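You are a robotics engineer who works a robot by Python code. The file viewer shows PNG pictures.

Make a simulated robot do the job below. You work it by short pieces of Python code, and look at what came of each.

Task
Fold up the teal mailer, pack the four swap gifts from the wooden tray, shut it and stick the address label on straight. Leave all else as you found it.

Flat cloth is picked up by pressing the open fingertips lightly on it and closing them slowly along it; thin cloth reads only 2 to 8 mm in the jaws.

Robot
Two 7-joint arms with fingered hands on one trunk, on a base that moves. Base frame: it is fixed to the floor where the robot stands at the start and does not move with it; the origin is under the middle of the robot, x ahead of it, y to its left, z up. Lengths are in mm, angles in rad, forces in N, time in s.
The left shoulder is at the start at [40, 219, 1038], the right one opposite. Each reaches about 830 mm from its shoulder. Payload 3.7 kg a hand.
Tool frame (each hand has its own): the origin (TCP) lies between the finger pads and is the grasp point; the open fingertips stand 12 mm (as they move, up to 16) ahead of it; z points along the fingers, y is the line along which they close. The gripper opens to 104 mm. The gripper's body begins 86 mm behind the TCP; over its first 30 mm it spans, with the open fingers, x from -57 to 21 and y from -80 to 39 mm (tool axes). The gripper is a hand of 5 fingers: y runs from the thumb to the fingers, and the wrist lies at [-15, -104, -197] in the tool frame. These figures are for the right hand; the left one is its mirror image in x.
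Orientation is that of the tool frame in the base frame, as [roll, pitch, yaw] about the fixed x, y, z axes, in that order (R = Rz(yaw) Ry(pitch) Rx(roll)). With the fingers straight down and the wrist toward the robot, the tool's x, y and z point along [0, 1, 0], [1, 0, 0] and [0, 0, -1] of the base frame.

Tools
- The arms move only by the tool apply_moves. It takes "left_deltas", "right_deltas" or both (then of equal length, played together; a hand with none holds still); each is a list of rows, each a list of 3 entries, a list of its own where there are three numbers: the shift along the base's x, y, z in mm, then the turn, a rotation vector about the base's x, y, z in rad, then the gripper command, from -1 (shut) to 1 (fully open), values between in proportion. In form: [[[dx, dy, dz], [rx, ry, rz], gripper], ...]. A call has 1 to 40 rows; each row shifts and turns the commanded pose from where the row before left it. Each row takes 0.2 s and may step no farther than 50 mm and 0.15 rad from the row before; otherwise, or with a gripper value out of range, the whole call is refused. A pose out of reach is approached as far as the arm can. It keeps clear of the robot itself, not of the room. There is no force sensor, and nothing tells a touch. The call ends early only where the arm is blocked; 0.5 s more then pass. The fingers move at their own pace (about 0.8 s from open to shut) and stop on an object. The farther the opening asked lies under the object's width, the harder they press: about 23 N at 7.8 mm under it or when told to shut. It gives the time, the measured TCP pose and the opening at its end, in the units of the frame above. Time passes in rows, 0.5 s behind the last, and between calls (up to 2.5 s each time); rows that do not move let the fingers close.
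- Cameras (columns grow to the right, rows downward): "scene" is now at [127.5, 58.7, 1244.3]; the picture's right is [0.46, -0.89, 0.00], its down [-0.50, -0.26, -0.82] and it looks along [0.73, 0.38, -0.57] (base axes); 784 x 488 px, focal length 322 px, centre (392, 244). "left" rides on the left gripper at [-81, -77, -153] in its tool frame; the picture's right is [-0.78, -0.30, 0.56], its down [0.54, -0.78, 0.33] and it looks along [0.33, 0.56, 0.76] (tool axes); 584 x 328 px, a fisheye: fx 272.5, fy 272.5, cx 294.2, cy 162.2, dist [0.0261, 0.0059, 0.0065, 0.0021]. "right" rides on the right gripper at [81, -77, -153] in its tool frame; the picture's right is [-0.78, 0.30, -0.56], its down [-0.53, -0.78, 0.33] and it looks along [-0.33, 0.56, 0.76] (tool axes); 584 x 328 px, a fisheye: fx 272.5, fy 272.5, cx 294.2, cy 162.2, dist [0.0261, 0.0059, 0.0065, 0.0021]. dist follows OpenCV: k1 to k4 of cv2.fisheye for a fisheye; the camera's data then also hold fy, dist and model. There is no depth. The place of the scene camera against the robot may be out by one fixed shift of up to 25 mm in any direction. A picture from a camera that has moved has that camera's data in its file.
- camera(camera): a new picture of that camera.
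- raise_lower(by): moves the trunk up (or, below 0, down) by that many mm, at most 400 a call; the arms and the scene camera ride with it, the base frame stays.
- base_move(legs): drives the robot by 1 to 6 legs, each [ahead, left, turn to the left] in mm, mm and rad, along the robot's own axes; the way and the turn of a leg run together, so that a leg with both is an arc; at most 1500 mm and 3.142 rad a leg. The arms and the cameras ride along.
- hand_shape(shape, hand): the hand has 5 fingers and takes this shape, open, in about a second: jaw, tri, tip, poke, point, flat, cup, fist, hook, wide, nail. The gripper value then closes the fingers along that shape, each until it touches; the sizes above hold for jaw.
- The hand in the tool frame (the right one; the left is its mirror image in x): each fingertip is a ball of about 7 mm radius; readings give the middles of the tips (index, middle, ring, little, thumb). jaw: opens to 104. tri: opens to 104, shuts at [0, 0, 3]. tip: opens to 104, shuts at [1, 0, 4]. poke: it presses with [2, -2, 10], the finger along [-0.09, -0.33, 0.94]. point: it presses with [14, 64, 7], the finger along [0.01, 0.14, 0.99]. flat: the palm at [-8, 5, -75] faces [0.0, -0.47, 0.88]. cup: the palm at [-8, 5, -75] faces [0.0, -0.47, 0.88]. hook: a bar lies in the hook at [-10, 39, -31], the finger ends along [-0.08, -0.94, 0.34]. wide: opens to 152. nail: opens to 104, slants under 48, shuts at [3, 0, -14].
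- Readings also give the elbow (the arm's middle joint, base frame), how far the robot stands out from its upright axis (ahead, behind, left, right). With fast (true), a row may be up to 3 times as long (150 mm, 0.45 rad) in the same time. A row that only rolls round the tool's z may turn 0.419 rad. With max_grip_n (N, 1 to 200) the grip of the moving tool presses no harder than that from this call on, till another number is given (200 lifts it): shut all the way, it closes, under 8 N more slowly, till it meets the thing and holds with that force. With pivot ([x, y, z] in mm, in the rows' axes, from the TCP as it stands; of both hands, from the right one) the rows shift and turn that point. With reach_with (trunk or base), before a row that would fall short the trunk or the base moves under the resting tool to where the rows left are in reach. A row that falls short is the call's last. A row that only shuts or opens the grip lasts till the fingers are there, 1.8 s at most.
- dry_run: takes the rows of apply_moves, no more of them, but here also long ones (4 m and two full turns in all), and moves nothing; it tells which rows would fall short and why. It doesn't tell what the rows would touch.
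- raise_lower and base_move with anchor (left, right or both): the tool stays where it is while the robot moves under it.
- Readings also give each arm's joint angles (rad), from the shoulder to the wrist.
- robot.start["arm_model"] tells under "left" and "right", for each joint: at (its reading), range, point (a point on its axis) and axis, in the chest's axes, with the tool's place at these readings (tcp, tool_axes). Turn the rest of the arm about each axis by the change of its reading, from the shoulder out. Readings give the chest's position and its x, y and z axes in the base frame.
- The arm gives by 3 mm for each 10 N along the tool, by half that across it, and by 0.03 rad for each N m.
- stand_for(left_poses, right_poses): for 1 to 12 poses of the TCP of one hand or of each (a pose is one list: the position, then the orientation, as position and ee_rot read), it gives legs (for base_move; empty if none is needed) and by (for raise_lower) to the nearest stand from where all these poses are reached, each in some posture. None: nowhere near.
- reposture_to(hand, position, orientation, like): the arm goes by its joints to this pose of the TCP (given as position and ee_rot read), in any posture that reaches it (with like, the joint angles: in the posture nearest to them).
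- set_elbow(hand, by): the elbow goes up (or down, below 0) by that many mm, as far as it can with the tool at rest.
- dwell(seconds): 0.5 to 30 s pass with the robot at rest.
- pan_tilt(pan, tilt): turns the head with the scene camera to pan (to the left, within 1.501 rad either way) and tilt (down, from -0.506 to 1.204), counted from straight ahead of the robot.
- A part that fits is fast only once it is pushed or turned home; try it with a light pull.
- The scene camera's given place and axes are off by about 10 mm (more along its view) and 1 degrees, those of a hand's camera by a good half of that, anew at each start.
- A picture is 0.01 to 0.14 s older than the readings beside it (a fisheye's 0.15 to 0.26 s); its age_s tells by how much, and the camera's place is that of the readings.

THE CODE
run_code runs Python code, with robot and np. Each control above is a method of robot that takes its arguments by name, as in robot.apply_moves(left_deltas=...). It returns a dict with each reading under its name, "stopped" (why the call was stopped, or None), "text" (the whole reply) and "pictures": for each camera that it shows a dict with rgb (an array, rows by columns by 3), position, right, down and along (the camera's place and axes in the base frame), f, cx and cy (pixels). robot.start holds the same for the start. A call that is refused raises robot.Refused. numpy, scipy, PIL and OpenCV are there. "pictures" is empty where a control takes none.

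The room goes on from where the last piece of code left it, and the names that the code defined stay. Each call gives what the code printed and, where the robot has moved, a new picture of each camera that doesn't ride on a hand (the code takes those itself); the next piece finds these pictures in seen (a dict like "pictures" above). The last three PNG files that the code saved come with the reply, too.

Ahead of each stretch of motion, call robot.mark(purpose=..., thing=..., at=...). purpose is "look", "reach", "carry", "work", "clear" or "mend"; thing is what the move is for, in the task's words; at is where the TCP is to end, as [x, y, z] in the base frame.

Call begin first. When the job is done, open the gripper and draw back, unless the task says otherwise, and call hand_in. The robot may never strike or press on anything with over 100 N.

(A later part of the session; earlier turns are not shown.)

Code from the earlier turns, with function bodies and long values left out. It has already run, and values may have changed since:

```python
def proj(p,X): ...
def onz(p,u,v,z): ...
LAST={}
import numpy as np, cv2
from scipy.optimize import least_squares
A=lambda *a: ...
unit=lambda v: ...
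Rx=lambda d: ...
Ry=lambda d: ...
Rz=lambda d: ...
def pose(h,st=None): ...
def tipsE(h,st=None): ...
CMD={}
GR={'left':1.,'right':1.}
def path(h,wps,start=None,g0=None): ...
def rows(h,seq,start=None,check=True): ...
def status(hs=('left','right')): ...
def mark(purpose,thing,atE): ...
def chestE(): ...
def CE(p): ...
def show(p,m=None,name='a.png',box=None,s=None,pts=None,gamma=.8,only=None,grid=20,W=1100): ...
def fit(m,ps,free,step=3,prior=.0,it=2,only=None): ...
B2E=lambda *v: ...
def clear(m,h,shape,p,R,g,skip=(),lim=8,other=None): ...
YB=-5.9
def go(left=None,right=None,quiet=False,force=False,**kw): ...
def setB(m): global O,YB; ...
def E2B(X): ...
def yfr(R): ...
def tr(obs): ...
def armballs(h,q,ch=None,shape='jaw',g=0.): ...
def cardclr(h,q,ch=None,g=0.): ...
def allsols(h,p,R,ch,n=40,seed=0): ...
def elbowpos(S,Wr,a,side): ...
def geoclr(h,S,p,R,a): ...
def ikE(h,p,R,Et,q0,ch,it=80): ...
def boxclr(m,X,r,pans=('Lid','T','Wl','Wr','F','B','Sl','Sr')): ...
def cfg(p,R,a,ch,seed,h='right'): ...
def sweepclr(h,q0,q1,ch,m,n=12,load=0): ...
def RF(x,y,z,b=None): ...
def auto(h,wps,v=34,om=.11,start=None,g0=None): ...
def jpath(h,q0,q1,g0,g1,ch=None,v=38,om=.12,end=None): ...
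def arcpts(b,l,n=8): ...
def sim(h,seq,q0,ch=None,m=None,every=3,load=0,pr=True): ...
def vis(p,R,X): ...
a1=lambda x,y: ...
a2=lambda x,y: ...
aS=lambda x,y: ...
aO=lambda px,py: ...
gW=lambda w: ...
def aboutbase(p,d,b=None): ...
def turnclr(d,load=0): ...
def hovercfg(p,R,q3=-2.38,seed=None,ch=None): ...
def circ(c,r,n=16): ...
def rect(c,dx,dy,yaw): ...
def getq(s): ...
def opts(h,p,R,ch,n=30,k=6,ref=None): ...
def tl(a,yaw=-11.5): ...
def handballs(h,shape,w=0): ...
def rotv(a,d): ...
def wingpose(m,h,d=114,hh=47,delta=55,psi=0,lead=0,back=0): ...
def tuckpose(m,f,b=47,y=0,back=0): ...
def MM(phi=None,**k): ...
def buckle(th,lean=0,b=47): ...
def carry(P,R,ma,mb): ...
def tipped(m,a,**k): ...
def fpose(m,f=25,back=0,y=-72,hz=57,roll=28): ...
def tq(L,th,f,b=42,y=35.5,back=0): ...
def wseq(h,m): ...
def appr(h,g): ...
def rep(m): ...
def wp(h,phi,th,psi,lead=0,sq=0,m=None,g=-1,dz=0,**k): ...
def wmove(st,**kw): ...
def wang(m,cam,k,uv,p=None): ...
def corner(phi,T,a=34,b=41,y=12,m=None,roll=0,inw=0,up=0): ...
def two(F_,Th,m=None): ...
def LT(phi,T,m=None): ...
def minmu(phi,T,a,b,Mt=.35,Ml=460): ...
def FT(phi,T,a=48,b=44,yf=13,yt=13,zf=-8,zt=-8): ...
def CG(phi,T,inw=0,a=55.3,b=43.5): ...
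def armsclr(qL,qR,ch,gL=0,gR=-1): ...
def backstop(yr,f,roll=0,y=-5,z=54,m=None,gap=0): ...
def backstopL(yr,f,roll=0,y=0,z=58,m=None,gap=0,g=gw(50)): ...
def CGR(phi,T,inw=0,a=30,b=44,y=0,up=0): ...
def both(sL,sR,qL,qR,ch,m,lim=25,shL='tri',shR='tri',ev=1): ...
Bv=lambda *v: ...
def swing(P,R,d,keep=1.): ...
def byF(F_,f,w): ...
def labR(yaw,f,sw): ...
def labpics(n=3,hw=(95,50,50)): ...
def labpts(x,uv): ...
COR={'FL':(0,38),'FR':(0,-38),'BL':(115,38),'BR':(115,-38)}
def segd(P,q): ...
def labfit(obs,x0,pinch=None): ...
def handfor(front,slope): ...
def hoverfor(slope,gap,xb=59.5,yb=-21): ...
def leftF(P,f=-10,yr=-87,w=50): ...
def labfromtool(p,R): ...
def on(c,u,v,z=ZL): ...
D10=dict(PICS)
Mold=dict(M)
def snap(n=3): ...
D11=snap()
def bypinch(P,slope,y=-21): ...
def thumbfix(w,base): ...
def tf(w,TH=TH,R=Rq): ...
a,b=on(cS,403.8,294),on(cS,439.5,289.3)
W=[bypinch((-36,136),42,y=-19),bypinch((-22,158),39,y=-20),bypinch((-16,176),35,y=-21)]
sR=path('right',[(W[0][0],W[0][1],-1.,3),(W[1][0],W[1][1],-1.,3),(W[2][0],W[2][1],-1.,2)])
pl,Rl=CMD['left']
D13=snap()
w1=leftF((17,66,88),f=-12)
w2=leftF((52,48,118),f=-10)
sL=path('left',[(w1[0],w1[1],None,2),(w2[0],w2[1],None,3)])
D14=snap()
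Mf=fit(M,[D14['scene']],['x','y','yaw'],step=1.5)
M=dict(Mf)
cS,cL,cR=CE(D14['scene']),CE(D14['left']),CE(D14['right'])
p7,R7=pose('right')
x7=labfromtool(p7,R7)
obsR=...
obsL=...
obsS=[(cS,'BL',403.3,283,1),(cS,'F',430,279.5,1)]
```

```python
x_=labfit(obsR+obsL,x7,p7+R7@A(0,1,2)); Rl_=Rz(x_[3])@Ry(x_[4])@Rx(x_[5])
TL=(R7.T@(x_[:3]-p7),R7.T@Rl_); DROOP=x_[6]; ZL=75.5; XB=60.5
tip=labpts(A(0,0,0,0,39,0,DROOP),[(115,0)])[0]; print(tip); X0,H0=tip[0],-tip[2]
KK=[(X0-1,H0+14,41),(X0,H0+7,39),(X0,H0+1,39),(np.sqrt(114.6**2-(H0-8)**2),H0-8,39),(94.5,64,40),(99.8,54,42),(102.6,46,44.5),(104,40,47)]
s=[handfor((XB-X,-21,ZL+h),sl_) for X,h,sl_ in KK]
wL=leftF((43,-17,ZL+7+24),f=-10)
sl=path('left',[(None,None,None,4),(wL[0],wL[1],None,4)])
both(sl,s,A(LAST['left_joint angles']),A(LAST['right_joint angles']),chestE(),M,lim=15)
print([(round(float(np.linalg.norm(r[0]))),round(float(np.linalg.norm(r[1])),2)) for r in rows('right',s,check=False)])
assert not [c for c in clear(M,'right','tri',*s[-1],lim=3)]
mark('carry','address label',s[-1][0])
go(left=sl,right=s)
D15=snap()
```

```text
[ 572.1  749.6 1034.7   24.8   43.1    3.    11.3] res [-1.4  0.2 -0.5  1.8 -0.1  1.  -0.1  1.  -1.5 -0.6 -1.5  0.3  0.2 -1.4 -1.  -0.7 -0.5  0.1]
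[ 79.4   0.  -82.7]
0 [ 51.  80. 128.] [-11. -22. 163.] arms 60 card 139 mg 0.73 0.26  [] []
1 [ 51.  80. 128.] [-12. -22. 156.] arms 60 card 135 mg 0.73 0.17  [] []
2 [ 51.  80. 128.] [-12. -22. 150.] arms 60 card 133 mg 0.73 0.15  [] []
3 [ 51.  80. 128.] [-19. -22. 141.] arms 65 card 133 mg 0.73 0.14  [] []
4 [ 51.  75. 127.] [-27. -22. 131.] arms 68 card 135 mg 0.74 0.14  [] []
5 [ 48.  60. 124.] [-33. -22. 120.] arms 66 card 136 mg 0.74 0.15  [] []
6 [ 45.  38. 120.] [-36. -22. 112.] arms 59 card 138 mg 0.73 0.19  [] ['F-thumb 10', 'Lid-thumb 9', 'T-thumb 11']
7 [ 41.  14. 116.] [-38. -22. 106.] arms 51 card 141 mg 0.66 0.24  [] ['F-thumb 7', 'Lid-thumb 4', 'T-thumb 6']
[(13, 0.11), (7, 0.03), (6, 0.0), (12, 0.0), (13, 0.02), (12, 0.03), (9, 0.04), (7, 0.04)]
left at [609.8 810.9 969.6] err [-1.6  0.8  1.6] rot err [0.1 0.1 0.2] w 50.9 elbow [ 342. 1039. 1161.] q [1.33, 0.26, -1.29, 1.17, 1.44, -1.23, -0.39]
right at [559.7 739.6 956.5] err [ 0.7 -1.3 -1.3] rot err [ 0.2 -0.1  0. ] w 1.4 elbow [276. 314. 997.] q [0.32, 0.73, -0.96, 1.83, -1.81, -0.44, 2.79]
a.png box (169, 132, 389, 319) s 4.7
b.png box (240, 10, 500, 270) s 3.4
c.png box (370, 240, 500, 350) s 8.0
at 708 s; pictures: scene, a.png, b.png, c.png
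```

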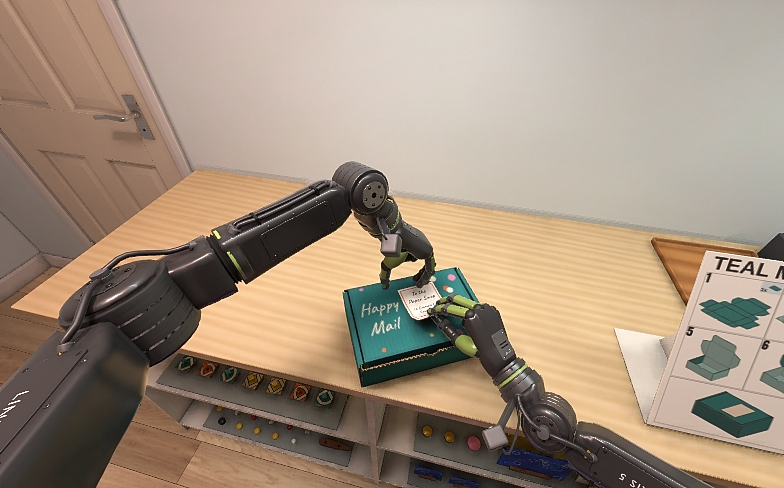

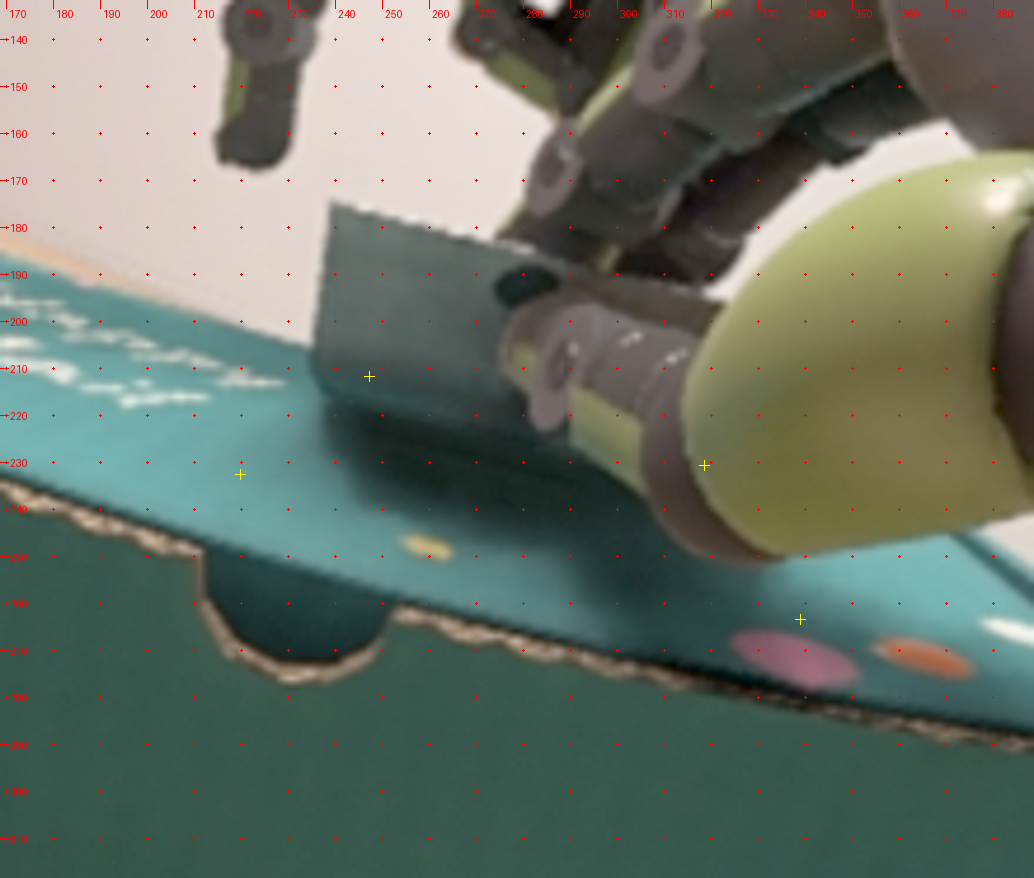

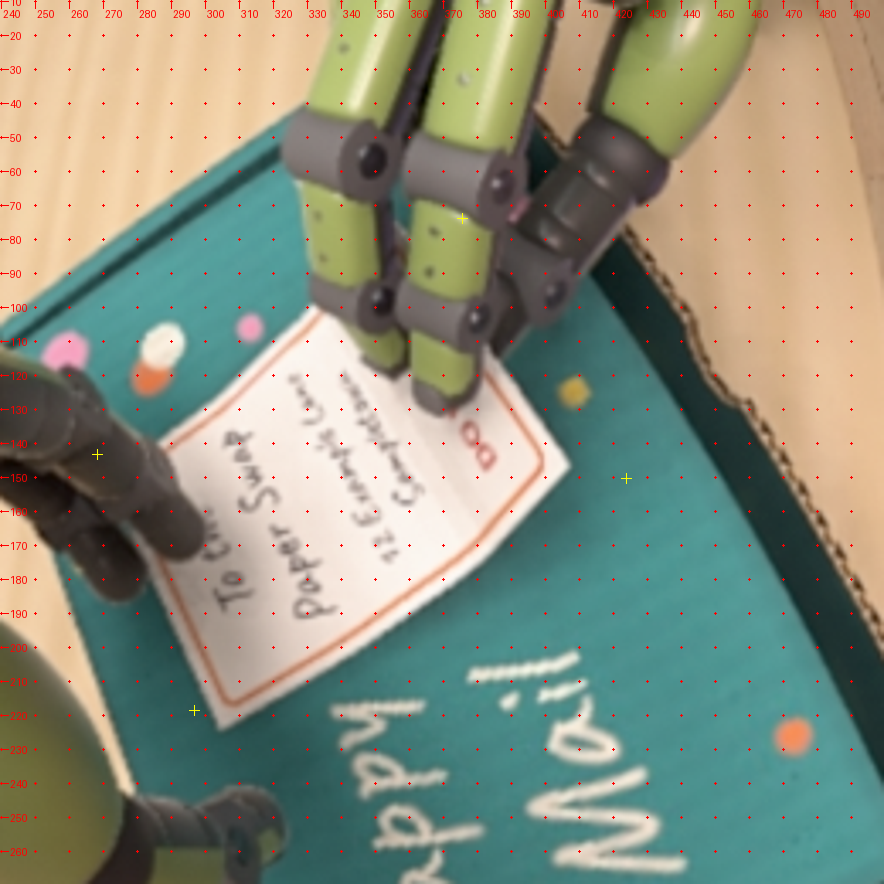

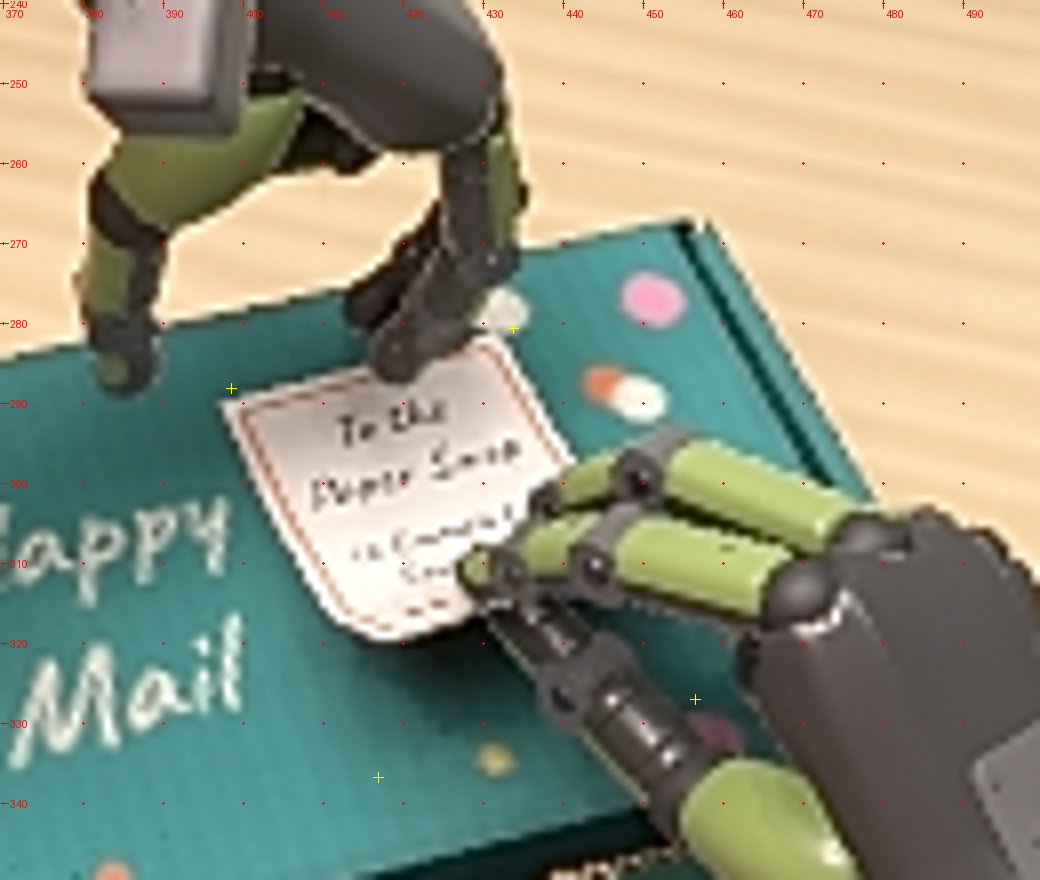

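```python
cS,cL,cR=CE(D15['scene']),CE(D15['left']),CE(D15['right'])
def edgeline(p,c,P0,P1,z,half=5,n=14,ch=lambda im:im[...,0].astype(float)):
    "subpixel edge near the box-frame segment P0-P1 on plane z; returns points in the box frame"
    img=ch(p['rgb']).astype(np.float32); P0,P1=A(P0),A(P1); d=unit(P1-P0); nn=A(-d[1],d[0]); out=[]
    for t in np.linspace(0,1,n):
        o=np.linspace(-half,half,41); X=np.array([B2E(*(P0+(P1-P0)*t+nn*k),z) for k in o]); uv=proj(c,X).astype(np.float32)
        v=cv2.remap(img,uv[None,:,0],uv[None,:,1],cv2.INTER_CUBIC)[0]; g=np.abs(np.gradient(v)); g=np.where(g>.5*g.max(),g,0)
        out.append(P0+(P1-P0)*t+nn*(g@o/g.sum()))
    out=np.array(out); m=out.mean(0); u=np.linalg.svd(out-m)[2][0]; u*=np.sign(u@d)
    return m.round(1),round(float(np.degrees(np.arctan2(d[0]*u[1]-d[1]*u[0],d@u))),1),round(float(np.abs((out-m)@A(-u[1],u[0])).max()),1)
print('scene label rear',on(cS,397,289.8),on(cS,431.5,281))
print('left label rear',on(cL,304,224.6),on(cL,283,173))
print('L rear edge',edgeline(D15['left'],cL,(57,17),(58,-22),ZL))
print('L left edge',edgeline(D15['left'],cL,(54,20),(24,19),ZL+1))
print('L lid rear',edgeline(D15['left'],cL,(83,22),(83,-22),ZL+1))
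print('L lid front',edgeline(D15['left'],cL,(-75,70),(-75,-30),ZL,ch=lambda im:im[...,1].astype(float)))
print('S lid rear',edgeline(D15['scene'],cS,(84,105),(84,70),ZL+1),edgeline(D15['scene'],cS,(84,-75),(84,-105),ZL+1))
for c,u,v in((cL,473,226.3),(cL,408.5,124.8),(cL,313,106),(cS,431.3,334.5),(cS,383.5,349.5)): print((u,v),on(c,u,v))
print('FL',E2B(tr([(cS,417.5,320),(cL,407.5,146.5),(cR,238.7,174.3)])[0]))
```

```text
scene label rear [55.4 21.6] [ 59.3 -53.5]
left label rear [55.4 24.6] [ 56.3 -24.4]
L rear edge (array([57.4, -2.5]), 1.6, 0.5)
L left edge (array([38.9, 23.3]), 1.6, 0.1)
L lid rear (array([84.3, -0. ]), -1.3, 0.6)
L lid front (array([-72.4,  20. ]), 0.2, 0.6)
S lid rear (array([84.4, 87.5]), 0.1, 1.4) (array([ 85.2, -90. ]), 1.5, 0.6)
(473, 226.3) [-60.2  81. ]
(408.5, 124.8) [-54.2  -5.4]
(313, 106) [  6.1 -64.6]
(431.3, 334.5) [-58.   -8.6]
(383.5, 349.5) [-63.8  80.3]
FL [-44.7  16.6 112.7]
at 708 s; pictures: none, as the robot has not moved
```

```python
pr,Rr=CMD['right']; Q=Rz(-2.1)
sR=path('right',[(pr+Bv(2.5,0,0),Q@Rr,-1.,2)])
wL=leftF((42,-20,ZL+7+13),f=-10)
sL=path('left',[(wL[0],wL[1],None,2)])
go(left=sL,right=sR)
D16=snap()
cS,cL,cR=CE(D16['scene']),CE(D16['left']),CE(D16['right'])
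print('L rear edge',edgeline(D16['left'],cL,(59,14),(59,-14),ZL))
print('L left edge',edgeline(D16['left'],cL,(55,19),(26,19),ZL+1))
print('L lid front',edgeline(D16['left'],cL,(-74,70),(-74,-30),ZL,ch=lambda im:im[...,1].astype(float)))
print('S rear edge',edgeline(D16['scene'],cS,(59,13),(59,-10),ZL),'S left',edgeline(D16['scene'],cS,(55,17),(26,17),ZL+1))
```

```text
left at [611.8 806.9 957.7] err [-0.1 -0.1  0.7] rot err [0.1 0.1 0.2] w 50.9 elbow [ 341. 1036. 1152.] q [1.31, 0.24, -1.3, 1.16, 1.43, -1.22, -0.39]
right at [562.1 741.3 956.3] err [ 0.9 -0.8 -1.5] rot err [0.2 0.  0.3] w 1.5 elbow [271. 318. 991.] q [0.29, 0.7, -0.92, 1.84, -1.75, -0.43, 2.7]
a.png box (169, 132, 389, 319) s 4.7
b.png box (240, 10, 500, 270) s 3.4
c.png box (370, 240, 500, 350) s 8.0
L rear edge (array([58.,  0.]), 2.5, 0.1)
L left edge (array([40.5, 18.7]), 2.5, 0.6)
L lid front (array([-72.7,  20. ]), 0.2, 0.1)
S rear edge (array([58.4,  1.5]), 3.0, 1.1) S left (array([40.5, 18.8]), 3.2, 1.1)
at 709 s; pictures: scene, a.png, b.png, c.png
```

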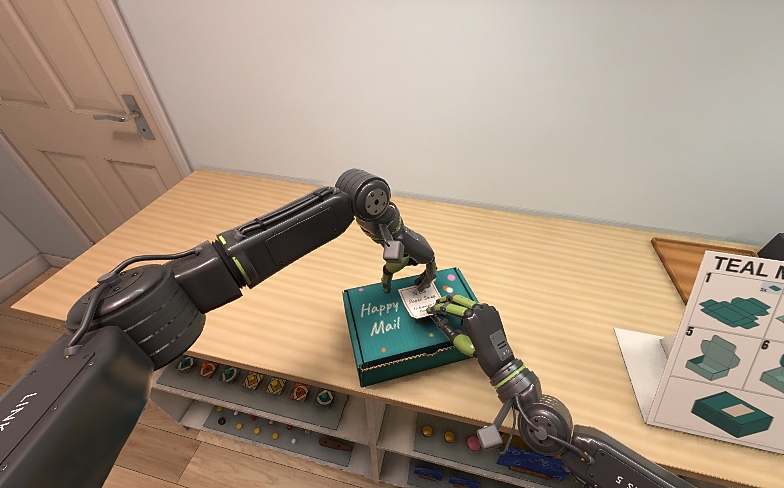

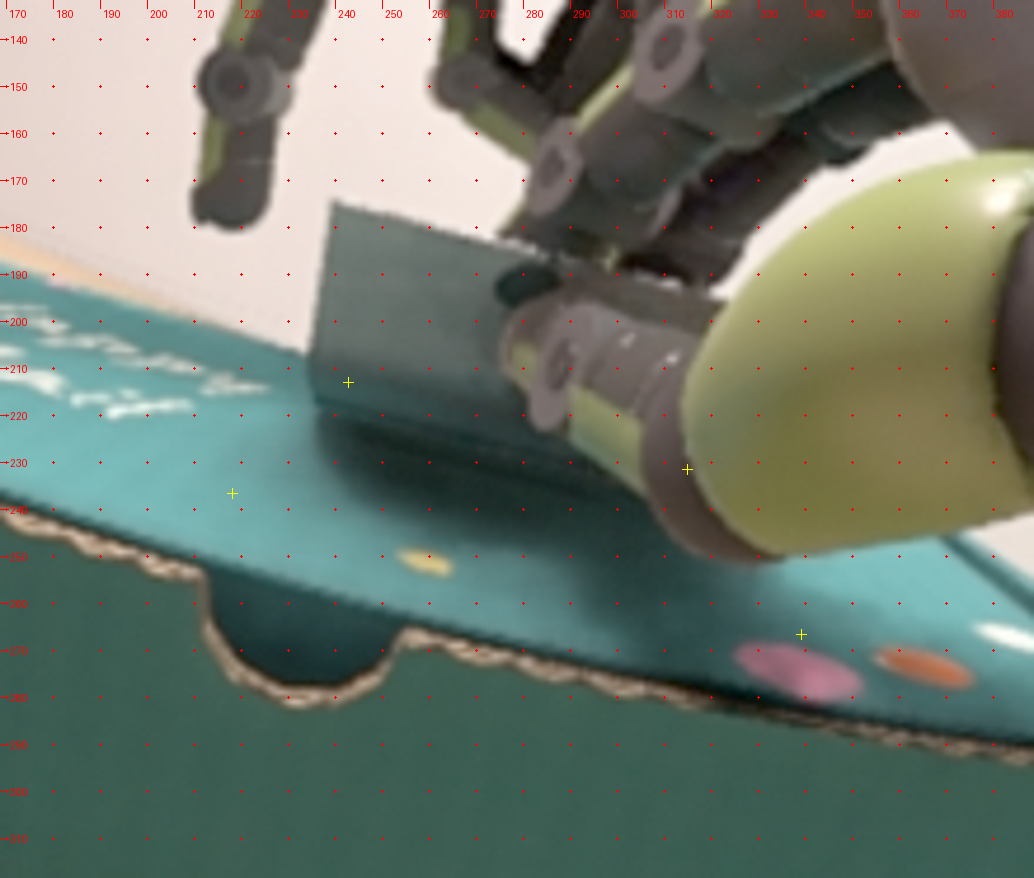

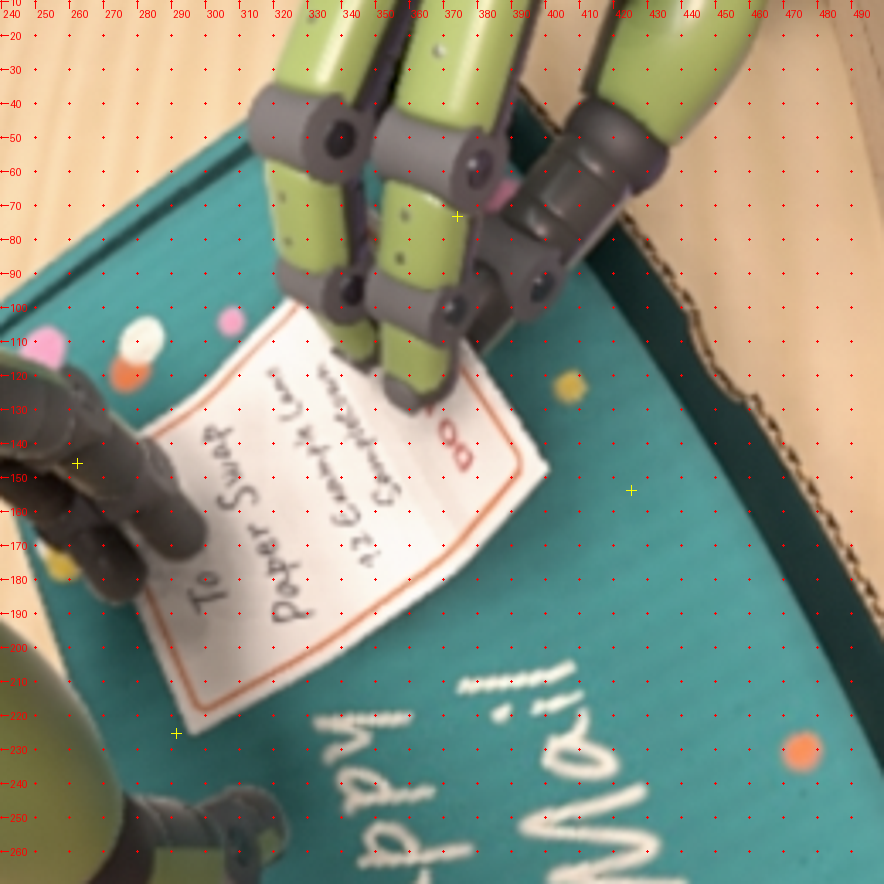

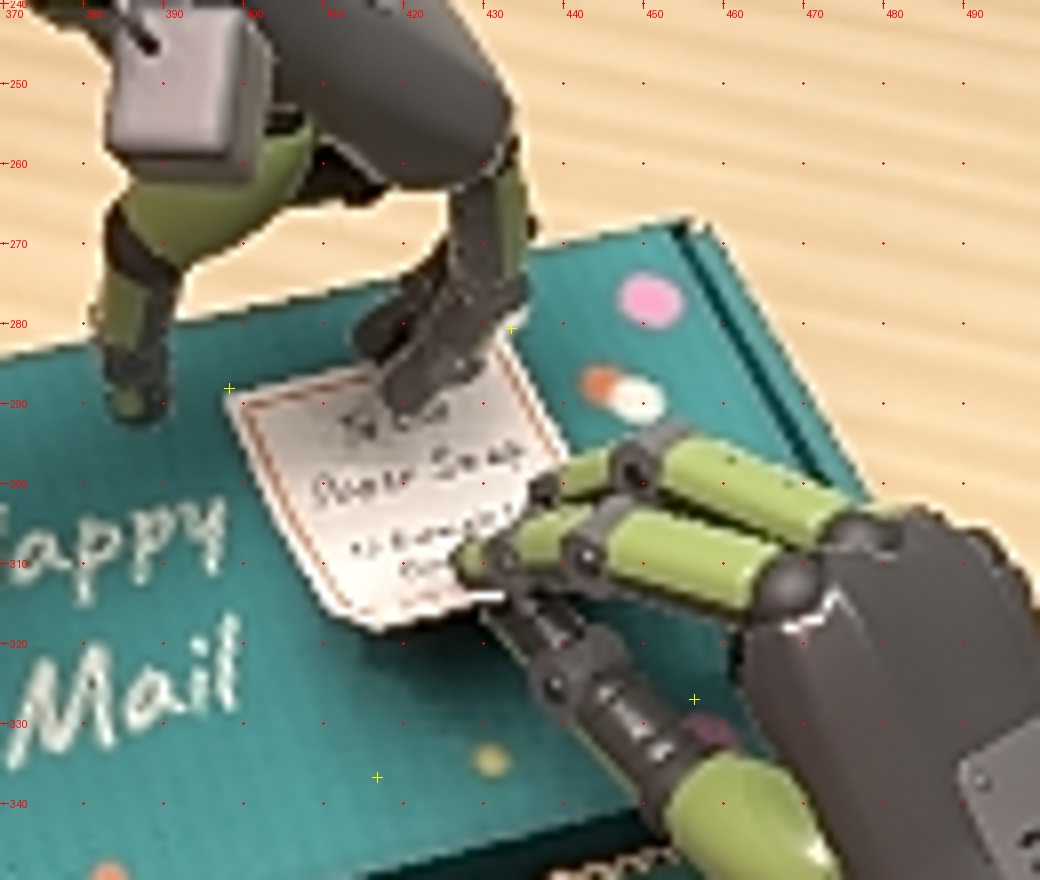

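```python
def rayd(c,u,v): return unit(onz(c,u,v,c['position'][2]-100)-c['position']) if True else None
def ray2(c,u,v):
    r=least_squares(lambda a:proj(c,(c['position']+100*(c['along']+a[0]*c['right']+a[1]*c['down']))[None])[0]-(u,v),[0,0]); return unit(c['along']+r.x[0]*c['right']+r.x[1]*c['down'])
def imline(p,P0,P1,half=3,n=16):
    img=p['rgb'][...,0].astype(np.float32); P0,P1=A(P0),A(P1); d=unit(P1-P0); nn=A(-d[1],d[0]); o=np.linspace(-half,half,31); out=[]
    for t in np.linspace(0,1,n):
        uv=(P0+(P1-P0)*t+o[:,None]*nn).astype(np.float32); v=cv2.remap(img,uv[None,:,0],uv[None,:,1],cv2.INTER_CUBIC)[0]; g=np.abs(np.gradient(v)); g=np.where(g>.6*g.max(),g,0)
        out.append(P0+(P1-P0)*t+nn*(g@o/g.sum()))
    c=CE(p); D=np.array([ray2(c,*q) for q in out]); nrm=np.linalg.svd(D)[2][-1]; return Rz(-YB)@nrm
N={'Rfront':imline(D16['right'],(241,174.8),(272,182.2)),'Rfront2':Rz(-YB)@unit(np.cross(ray2(cR,239,174.3),ray2(cR,322,195.5))),'Lfront':imline(D16['left'],(399,144),(379,112.5)),'Lrear':imline(D16['left'],(295.5,223.5),(281,190)),'Llid':imline(D16['left'],(488,208),(425,105))}
for k,n in N.items(): print(k,n.round(3),'yaw if level %.1f'%np.degrees(np.arctan(n[1]/n[0])),'roll if square %.1f'%np.degrees(np.arctan(-n[1]/n[2])))
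for a in('Lfront','Lrear'):
    ax_=unit(np.cross(N['Rfront2'],N[a])); ax_*=np.sign(ax_[1]); print(a,'yaw %.1f roll %.1f'%(np.degrees(-ax_[0]),np.degrees(ax_[2])))
```

```text
Rfront [0. 0. 1.] yaw if level 20.0 roll if square -0.5
Rfront2 [-0. -0. -1.] yaw if level 24.2 roll if square -0.6
Lfront [ 1.  0. -0.] yaw if level 2.3 roll if square 70.5
Lrear [-0.9 -0.  -0.5] yaw if level 2.1 roll if square -4.1
Llid [ 1.   0.  -0.2] yaw if level 0.3 roll if square 1.5
Lfront yaw 2.3 roll -0.5
Lrear yaw 1.8 roll -0.5
at 709 s; pictures: none, as the robot has not moved
```

```python
pr,Rr=CMD['right']
sR=path('right',[(pr+Bv(.5,3,0),Rz(-1.2)@Rr,-1.,2)])
wP=leftF((41,-20,78.3),f=-10)
sL=path('left',[(None,None,None,2),(leftF((41.5,-20,86),f=-10)[0],wP[1],None,2),(wP[0],None,None,3)]); sL+=[sL[-1]]
mark('work','address label',wP[0])
go(left=sL,right=sR)
D17=snap(); print(LAST['left_fingertips']); print(np.array([E2B(t) for t in tipsE('left')[:2]]).round(1))
cS,cL,cR=CE(D17['scene']),CE(D17['left']),CE(D17['right'])
print('L left edge',edgeline(D17['left'],cL,(55,19),(26,19),ZL))
print('L lid front',edgeline(D17['left'],cL,(-74,70),(-74,-30),ZL,ch=lambda im:im[...,1].astype(float)))
print('S rear edge',edgeline(D17['scene'],cS,(59,15),(59,-6),ZL),'S left',edgeline(D17['scene'],cS,(55,18),(26,18),ZL))
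```

```text
left at [611.7 805.  944. ] err [ 0.7 -1.5  4.2] rot err [-0.5 -0.3  0. ] w 49.6 elbow [ 339. 1034. 1148.] q [1.28, 0.24, -1.3, 1.15, 1.42, -1.18, -0.41]
right at [559.5 746.2 957.4] err [-0.7  1.3 -0.4] rot err [ 0.1 -0.  -0.1] w 1.4 elbow [267. 325. 981.] q [0.26, 0.67, -0.89, 1.85, -1.7, -0.42, 2.62]
a.png box (169, 132, 389, 319) s 4.7
b.png box (240, 10, 500, 270) s 3.4
c.png box (370, 240, 500, 350) s 8.0
[[-7.6, 30.5, 3.8], [9.5, 30.9, 3.7], [25.3, -6.6, -56.0], [36.7, -8.2, -61.6], [0.0, -34.4, 2.3]]
[[ 33.2 -20.4  83.2]
 [ 50.3 -19.9  83.3]]
L left edge (array([40.5, 21.7]), 0.6, 0.4)
L lid front (array([-71.2,  20. ]), -1.1, 2.1)
S rear edge (array([58.9,  4.5]), -1.6, 1.1) S left (array([40.5, 21. ]), 1.4, 1.1)
at 711 s; pictures: scene, a.png, b.png, c.png
```

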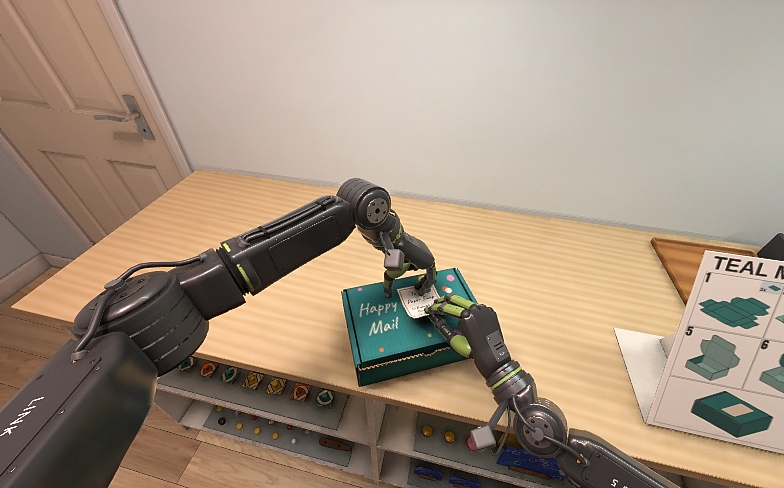

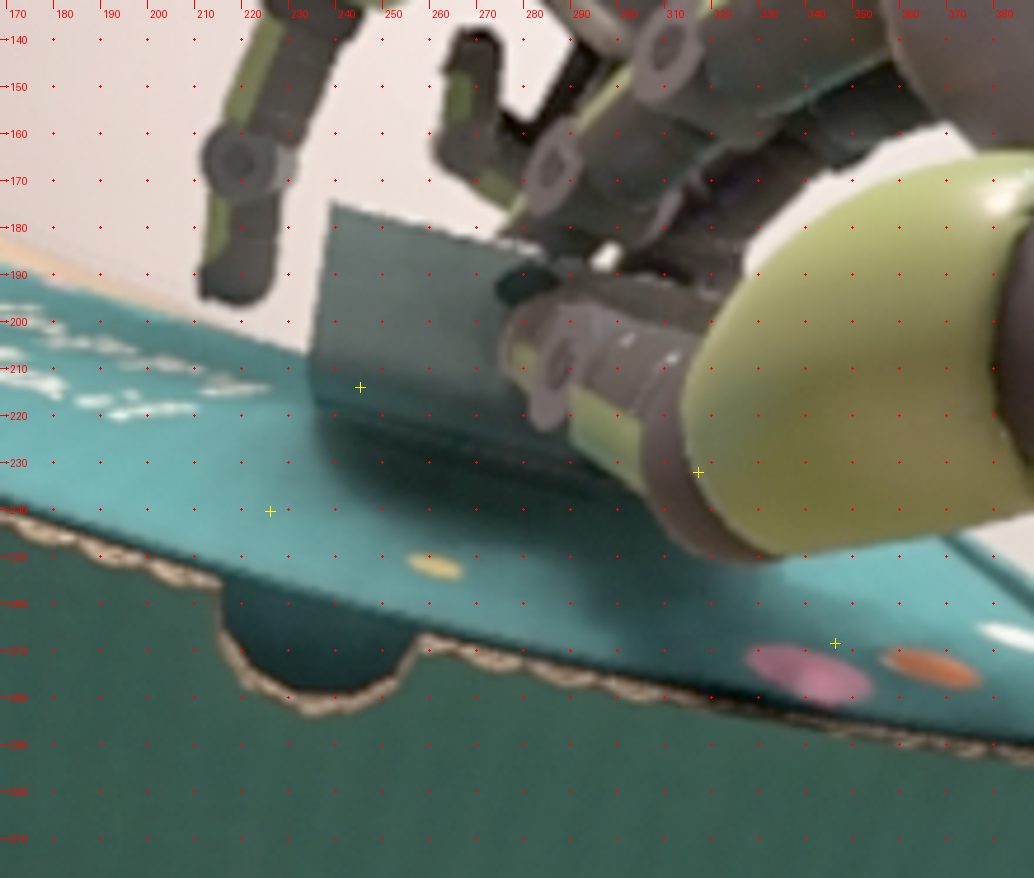

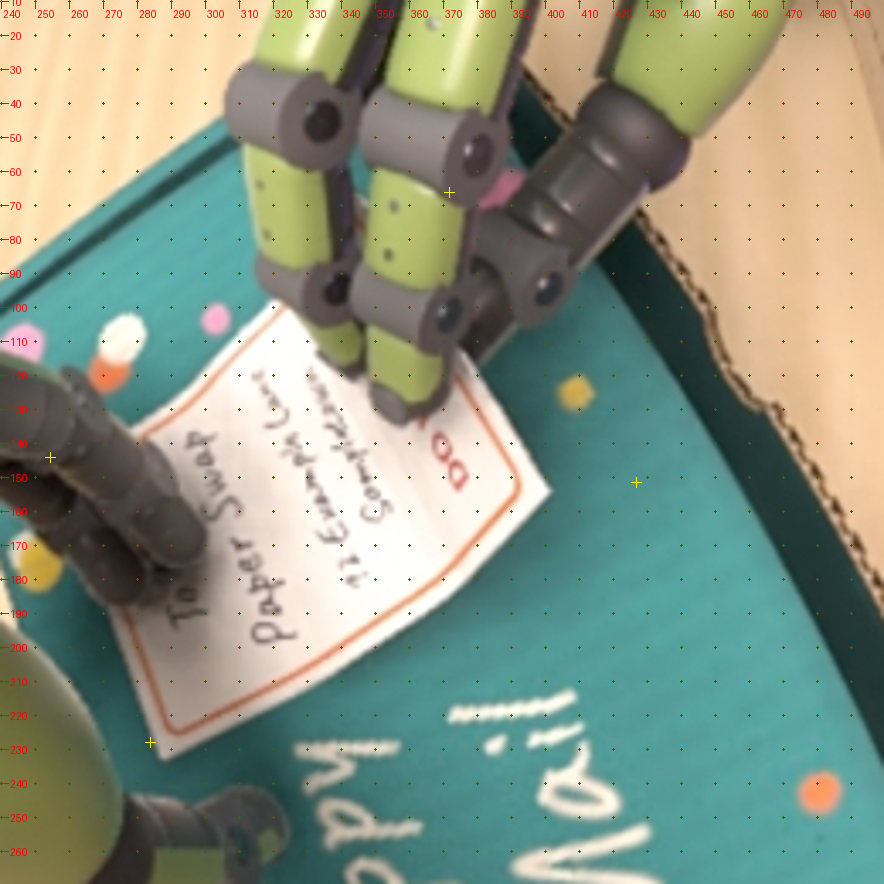

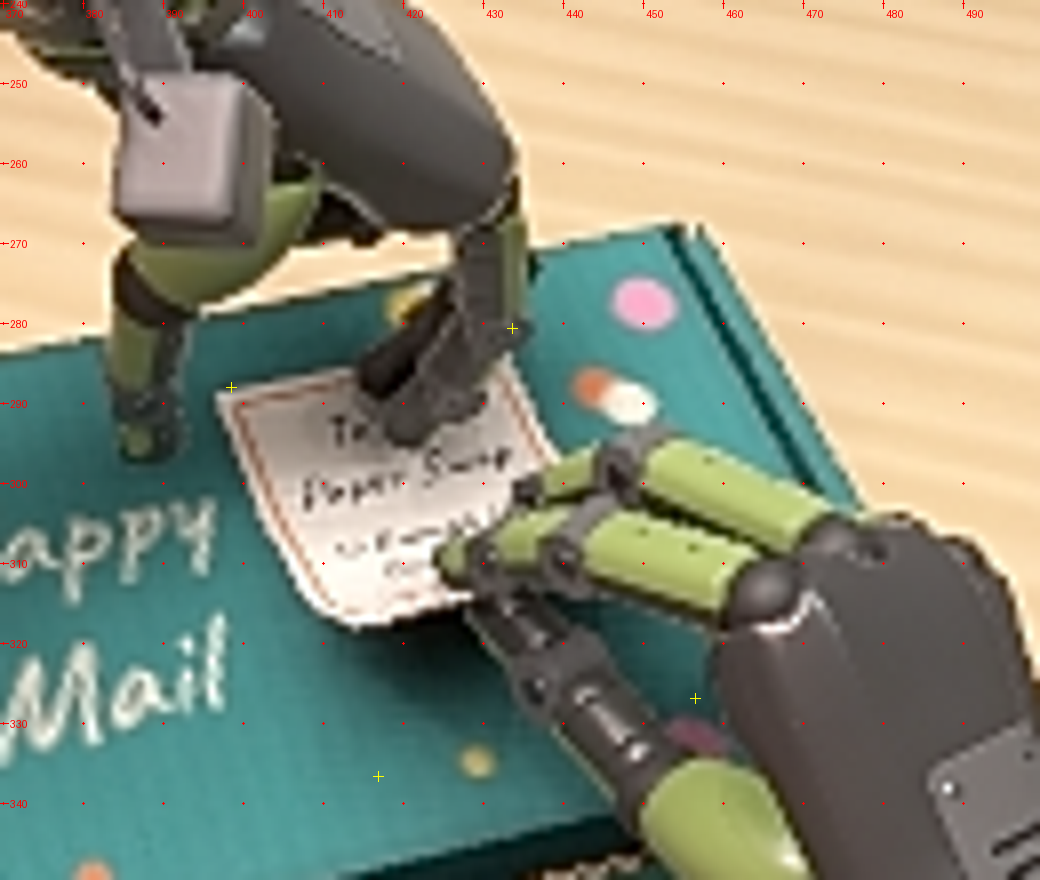

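```python
Mf=fit(M,[D17['scene']],['x','y','yaw'],step=1.5); M=dict(Mf); setB(M)
N={'Rfront2':Rz(-YB)@unit(np.cross(ray2(cR,239,174.3),ray2(cR,322,195.5))),'Lfront':imline(D17['left'],(399.5,151),(378,118)),'Lrear':imline(D17['left'],(286,230),(273,196)),'Llid':imline(D17['left'],(492,214),(428,108))}
for k,n in N.items(): print(k,'yaw if level %.1f'%np.degrees(np.arctan(n[1]/n[0])),'roll if square %.1f'%np.degrees(np.arctan(-n[1]/n[2])))
print('L left edge',edgeline(D17['left'],cL,(55,19),(26,19),ZL),on(cL,287.3,233.5),on(cS,396.5,289))
G=lambda im:im[...,1].astype(float)
print('L lid front',edgeline(D17['left'],cL,(-72,70),(-72,-30),ZL,ch=G))
print('S lid front',edgeline(D17['scene'],cS,(-76,105),(-76,-30),ZL,ch=G,n=30))
for c,u,v in((cL,480.6,243),(cL,409,125.2),(cL,303,103.3),(cS,381,349.5),(cS,429.3,334.7)): print((u,v),on(c,u,v))
```

```text
{'x': 579.6, 'y': 782.0, 'yaw': 28.2}
Rfront2 yaw if level 16.9 roll if square -0.5
Lfront yaw if level 1.5 roll if square -77.6
Lrear yaw if level -0.3 roll if square 0.5
Llid yaw if level -0.5 roll if square -2.7
L left edge (array([40.5, 17.3]), 0.8, 0.4) [58.1 18.1] [57.3 17.8]
L lid front (array([-71.1,  20. ]), -0.5, 0.1)
S lid front (array([-75.8,  37.5]), -0.4, 0.5)
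(480.6, 243) [-58.2  77.9]
(409, 125.2) [-53.3  -8.1]
(303, 103.3) [  6.  -68.3]
(381, 349.5) [-63.4  80.1]
(429.3, 334.7) [-58.   -9.5]
at 711 s; pictures: none, as the robot has not moved
```

```python
pr,Rr=CMD['right']; TH=pr+Rr@A(0,-4.6,1); print('thumb',E2B(TH),E2B(tipsE('right')[4]))
sR=[tf(8,TH,Rr),tf(16,TH,Rr),tf(24,TH,Rr)]+[tf(24,TH+Bv(-d,0,-dz),Rr) for d,dz in((5,.5),(10,1),(15,1.5),(20,2))]
for x in sR[2::2]: print(clear(M,'right','tri',*x,lim=15))
mark('clear','address label',sR[-1][0])
go(right=sR); status(['left'])
D18=snap(); print(LAST['left_fingertips'],LAST['right_fingertips'])
```

```text
thumb [-36.  -22.5 101.5] [-35.3 -20.2 103.6]
['Lid-thumb 10', 'T-thumb 14']
['F-thumb 14', 'Lid-thumb 9', 'T-thumb 11']
['F-thumb 11', 'Lid-thumb 8', 'T-thumb 9']
right at [550.2 736.7 968.1] err [ 1.4  1.1 -1.8] rot err [0.2 0.  0.1] w 25.6 elbow [260. 312. 987.] q [0.22, 0.7, -0.86, 1.92, -1.64, -0.42, 2.55]
left at [611.9 804.2 943.8] err [ 0.9 -2.4  4. ] rot err [-0.7 -0.3 -0.2] w 51.1 elbow [ 339. 1034. 1148.] q [1.28, 0.24, -1.3, 1.15, 1.42, -1.18, -0.41]
a.png box (169, 132, 389, 319) s 4.7
b.png box (240, 10, 500, 270) s 3.4
c.png box (370, 240, 500, 350) s 8.0
[[-8.8, 32.9, 4.2], [9.2, 32.0, 4.2], [25.3, -6.6, -56.0], [36.7, -8.2, -61.6], [0.0, -34.4, 2.3]] [[9.2, 18.8, 4.6], [-8.8, 18.5, 4.0], [-24.4, -7.3, -55.1], [-35.6, -8.4, -61.8], [-0.7, -22.1, 3.8]]
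at 713 s; pictures: scene, a.png, b.png, c.png
```

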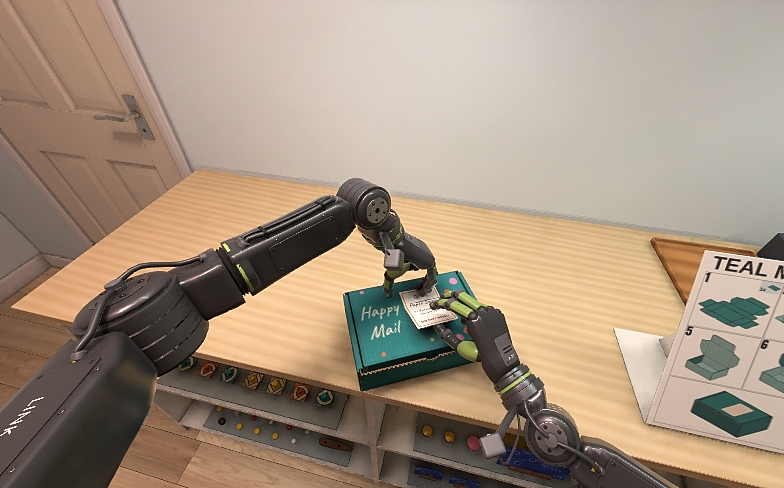

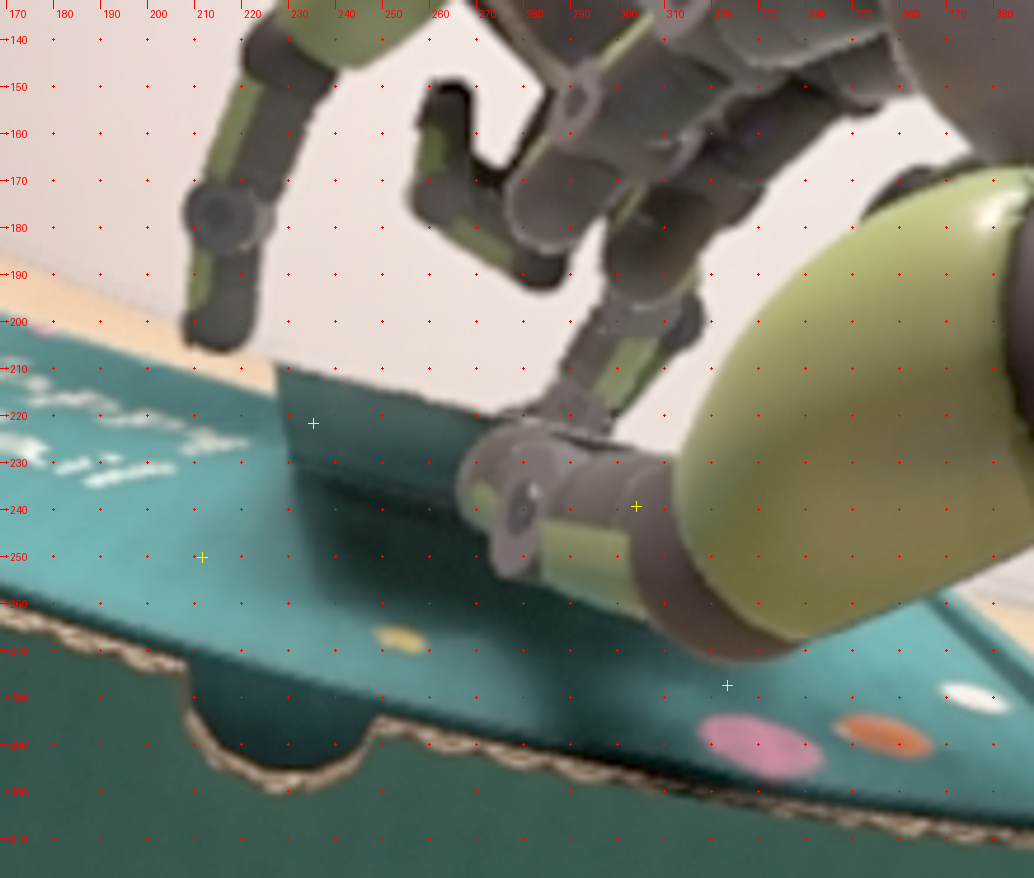

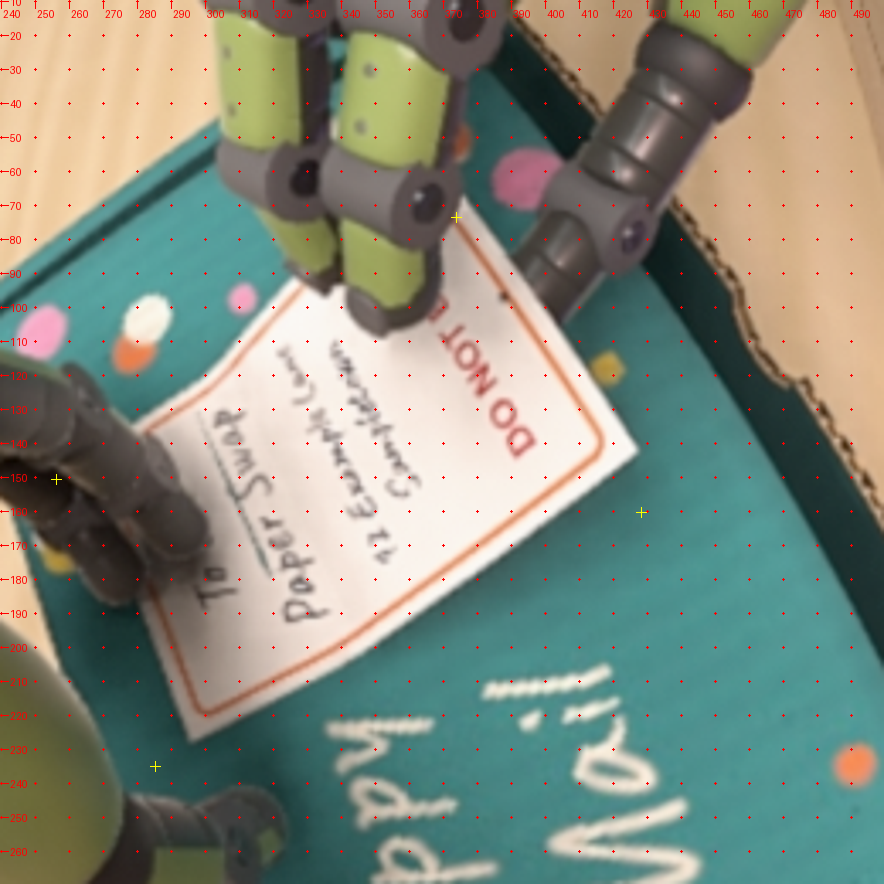

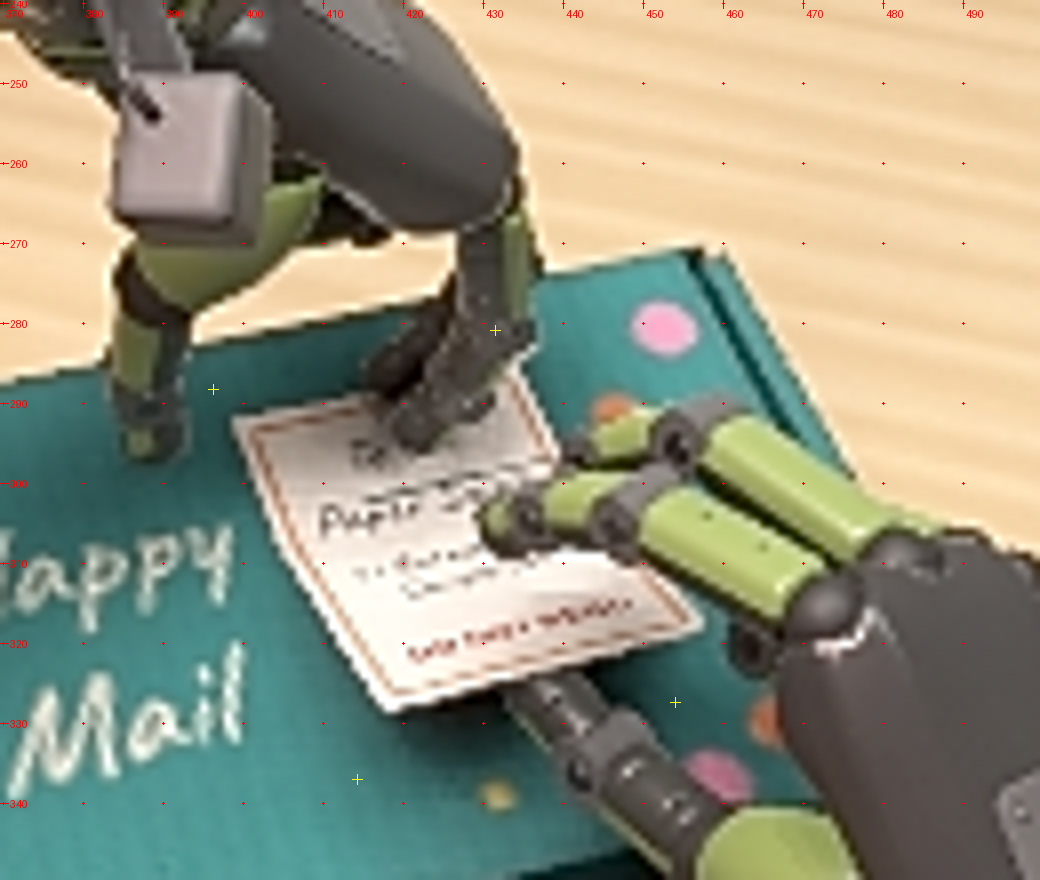

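```python
Mp=dict(M); Mf=fit(dict(M,x=M['x']-8,y=M['y']-4),[D18['scene']],['x','y','yaw'],step=2); M=dict(Mf); setB(M)
cS,cL,cR=CE(D18['scene']),CE(D18['left']),CE(D18['right'])
print('box moved',(Rz(-YB)@A(M['x']-Mp['x'],M['y']-Mp['y'],0)).round(1))
FL=tr([(cS,418,328.8),(cL,427.4,142.3),(cR,227,209)]); print('FL',E2B(FL[0]).round(1),FL[1],'thumb',E2B(tipsE('right')[4]).round(1))
print('BL',on(cS,398.5,291.8),on(cL,295.5,228),'left tips',np.array([E2B(t) for t in tipsE('left')[:2]]).round(1).tolist())
cS0,cL0,cR0=CE(D10['scene']),CE(D10['left']),CE(D10['right'])
FL0=tr([(cS0,418,335.2),(cL0,468.6,110),(cR0,225.5,206)]); print('then FL',E2B(FL0[0]).round(1),FL0[1],'thumb',E2B(A(Mold['x'],Mold['y'],852)+Rz(Mold['yaw'])@A(-83.2,-20.9,92)).round(1))
N={'Lrear':imline(D18['left'],(294.5,225),(281,190)),'Llid':imline(D18['left'],(497,200),(436,103))}
for k,n in N.items(): print(k,'yaw if level %.1f'%np.degrees(np.arctan(n[1]/n[0])))
print('L left edge',edgeline(D18['left'],cL,(55,19),(26,19),ZL))
show(D18['left'],None,'a.png',box=(350,50,440,150),grid=10,gamma=1.); show(D10['left'],None,'b.png',box=(385,20,475,120),grid=10,gamma=1.); show(D11['left'],None,'c.png',box=(370,35,460,135),grid=10,gamma=1.)
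```

```text
{'x': 572.4, 'y': 775.8, 'yaw': 27.7}
box moved [-9.3 -2.1  0. ]
FL [-48.3  15.1 105. ] [[-0.3, -0.2], [-0.1, -1.4], [-0.6, 0.4]] thumb [-45.3 -20.7  95.2]
BL [58.2 18.3] [58.5 18.5] left tips [[41.3, -25.5, 82.4], [59.2, -23.6, 82.5]]
then FL [-57.9  20.1 105.2] [[-1.0, -1.0], [1.5, -3.3], [-0.3, 2.5]] thumb [-54.6 -16.6  92. ]
Lrear yaw if level 0.5
Llid yaw if level 0.3
L left edge (array([40.5, 17.6]), 1.4, 0.5)
a.png box (350, 50, 440, 150) s 8.8
b.png box (385, 20, 475, 120) s 8.8
c.png box (370, 35, 460, 135) s 8.8
at 713 s; pictures: a.png, b.png, c.png
```

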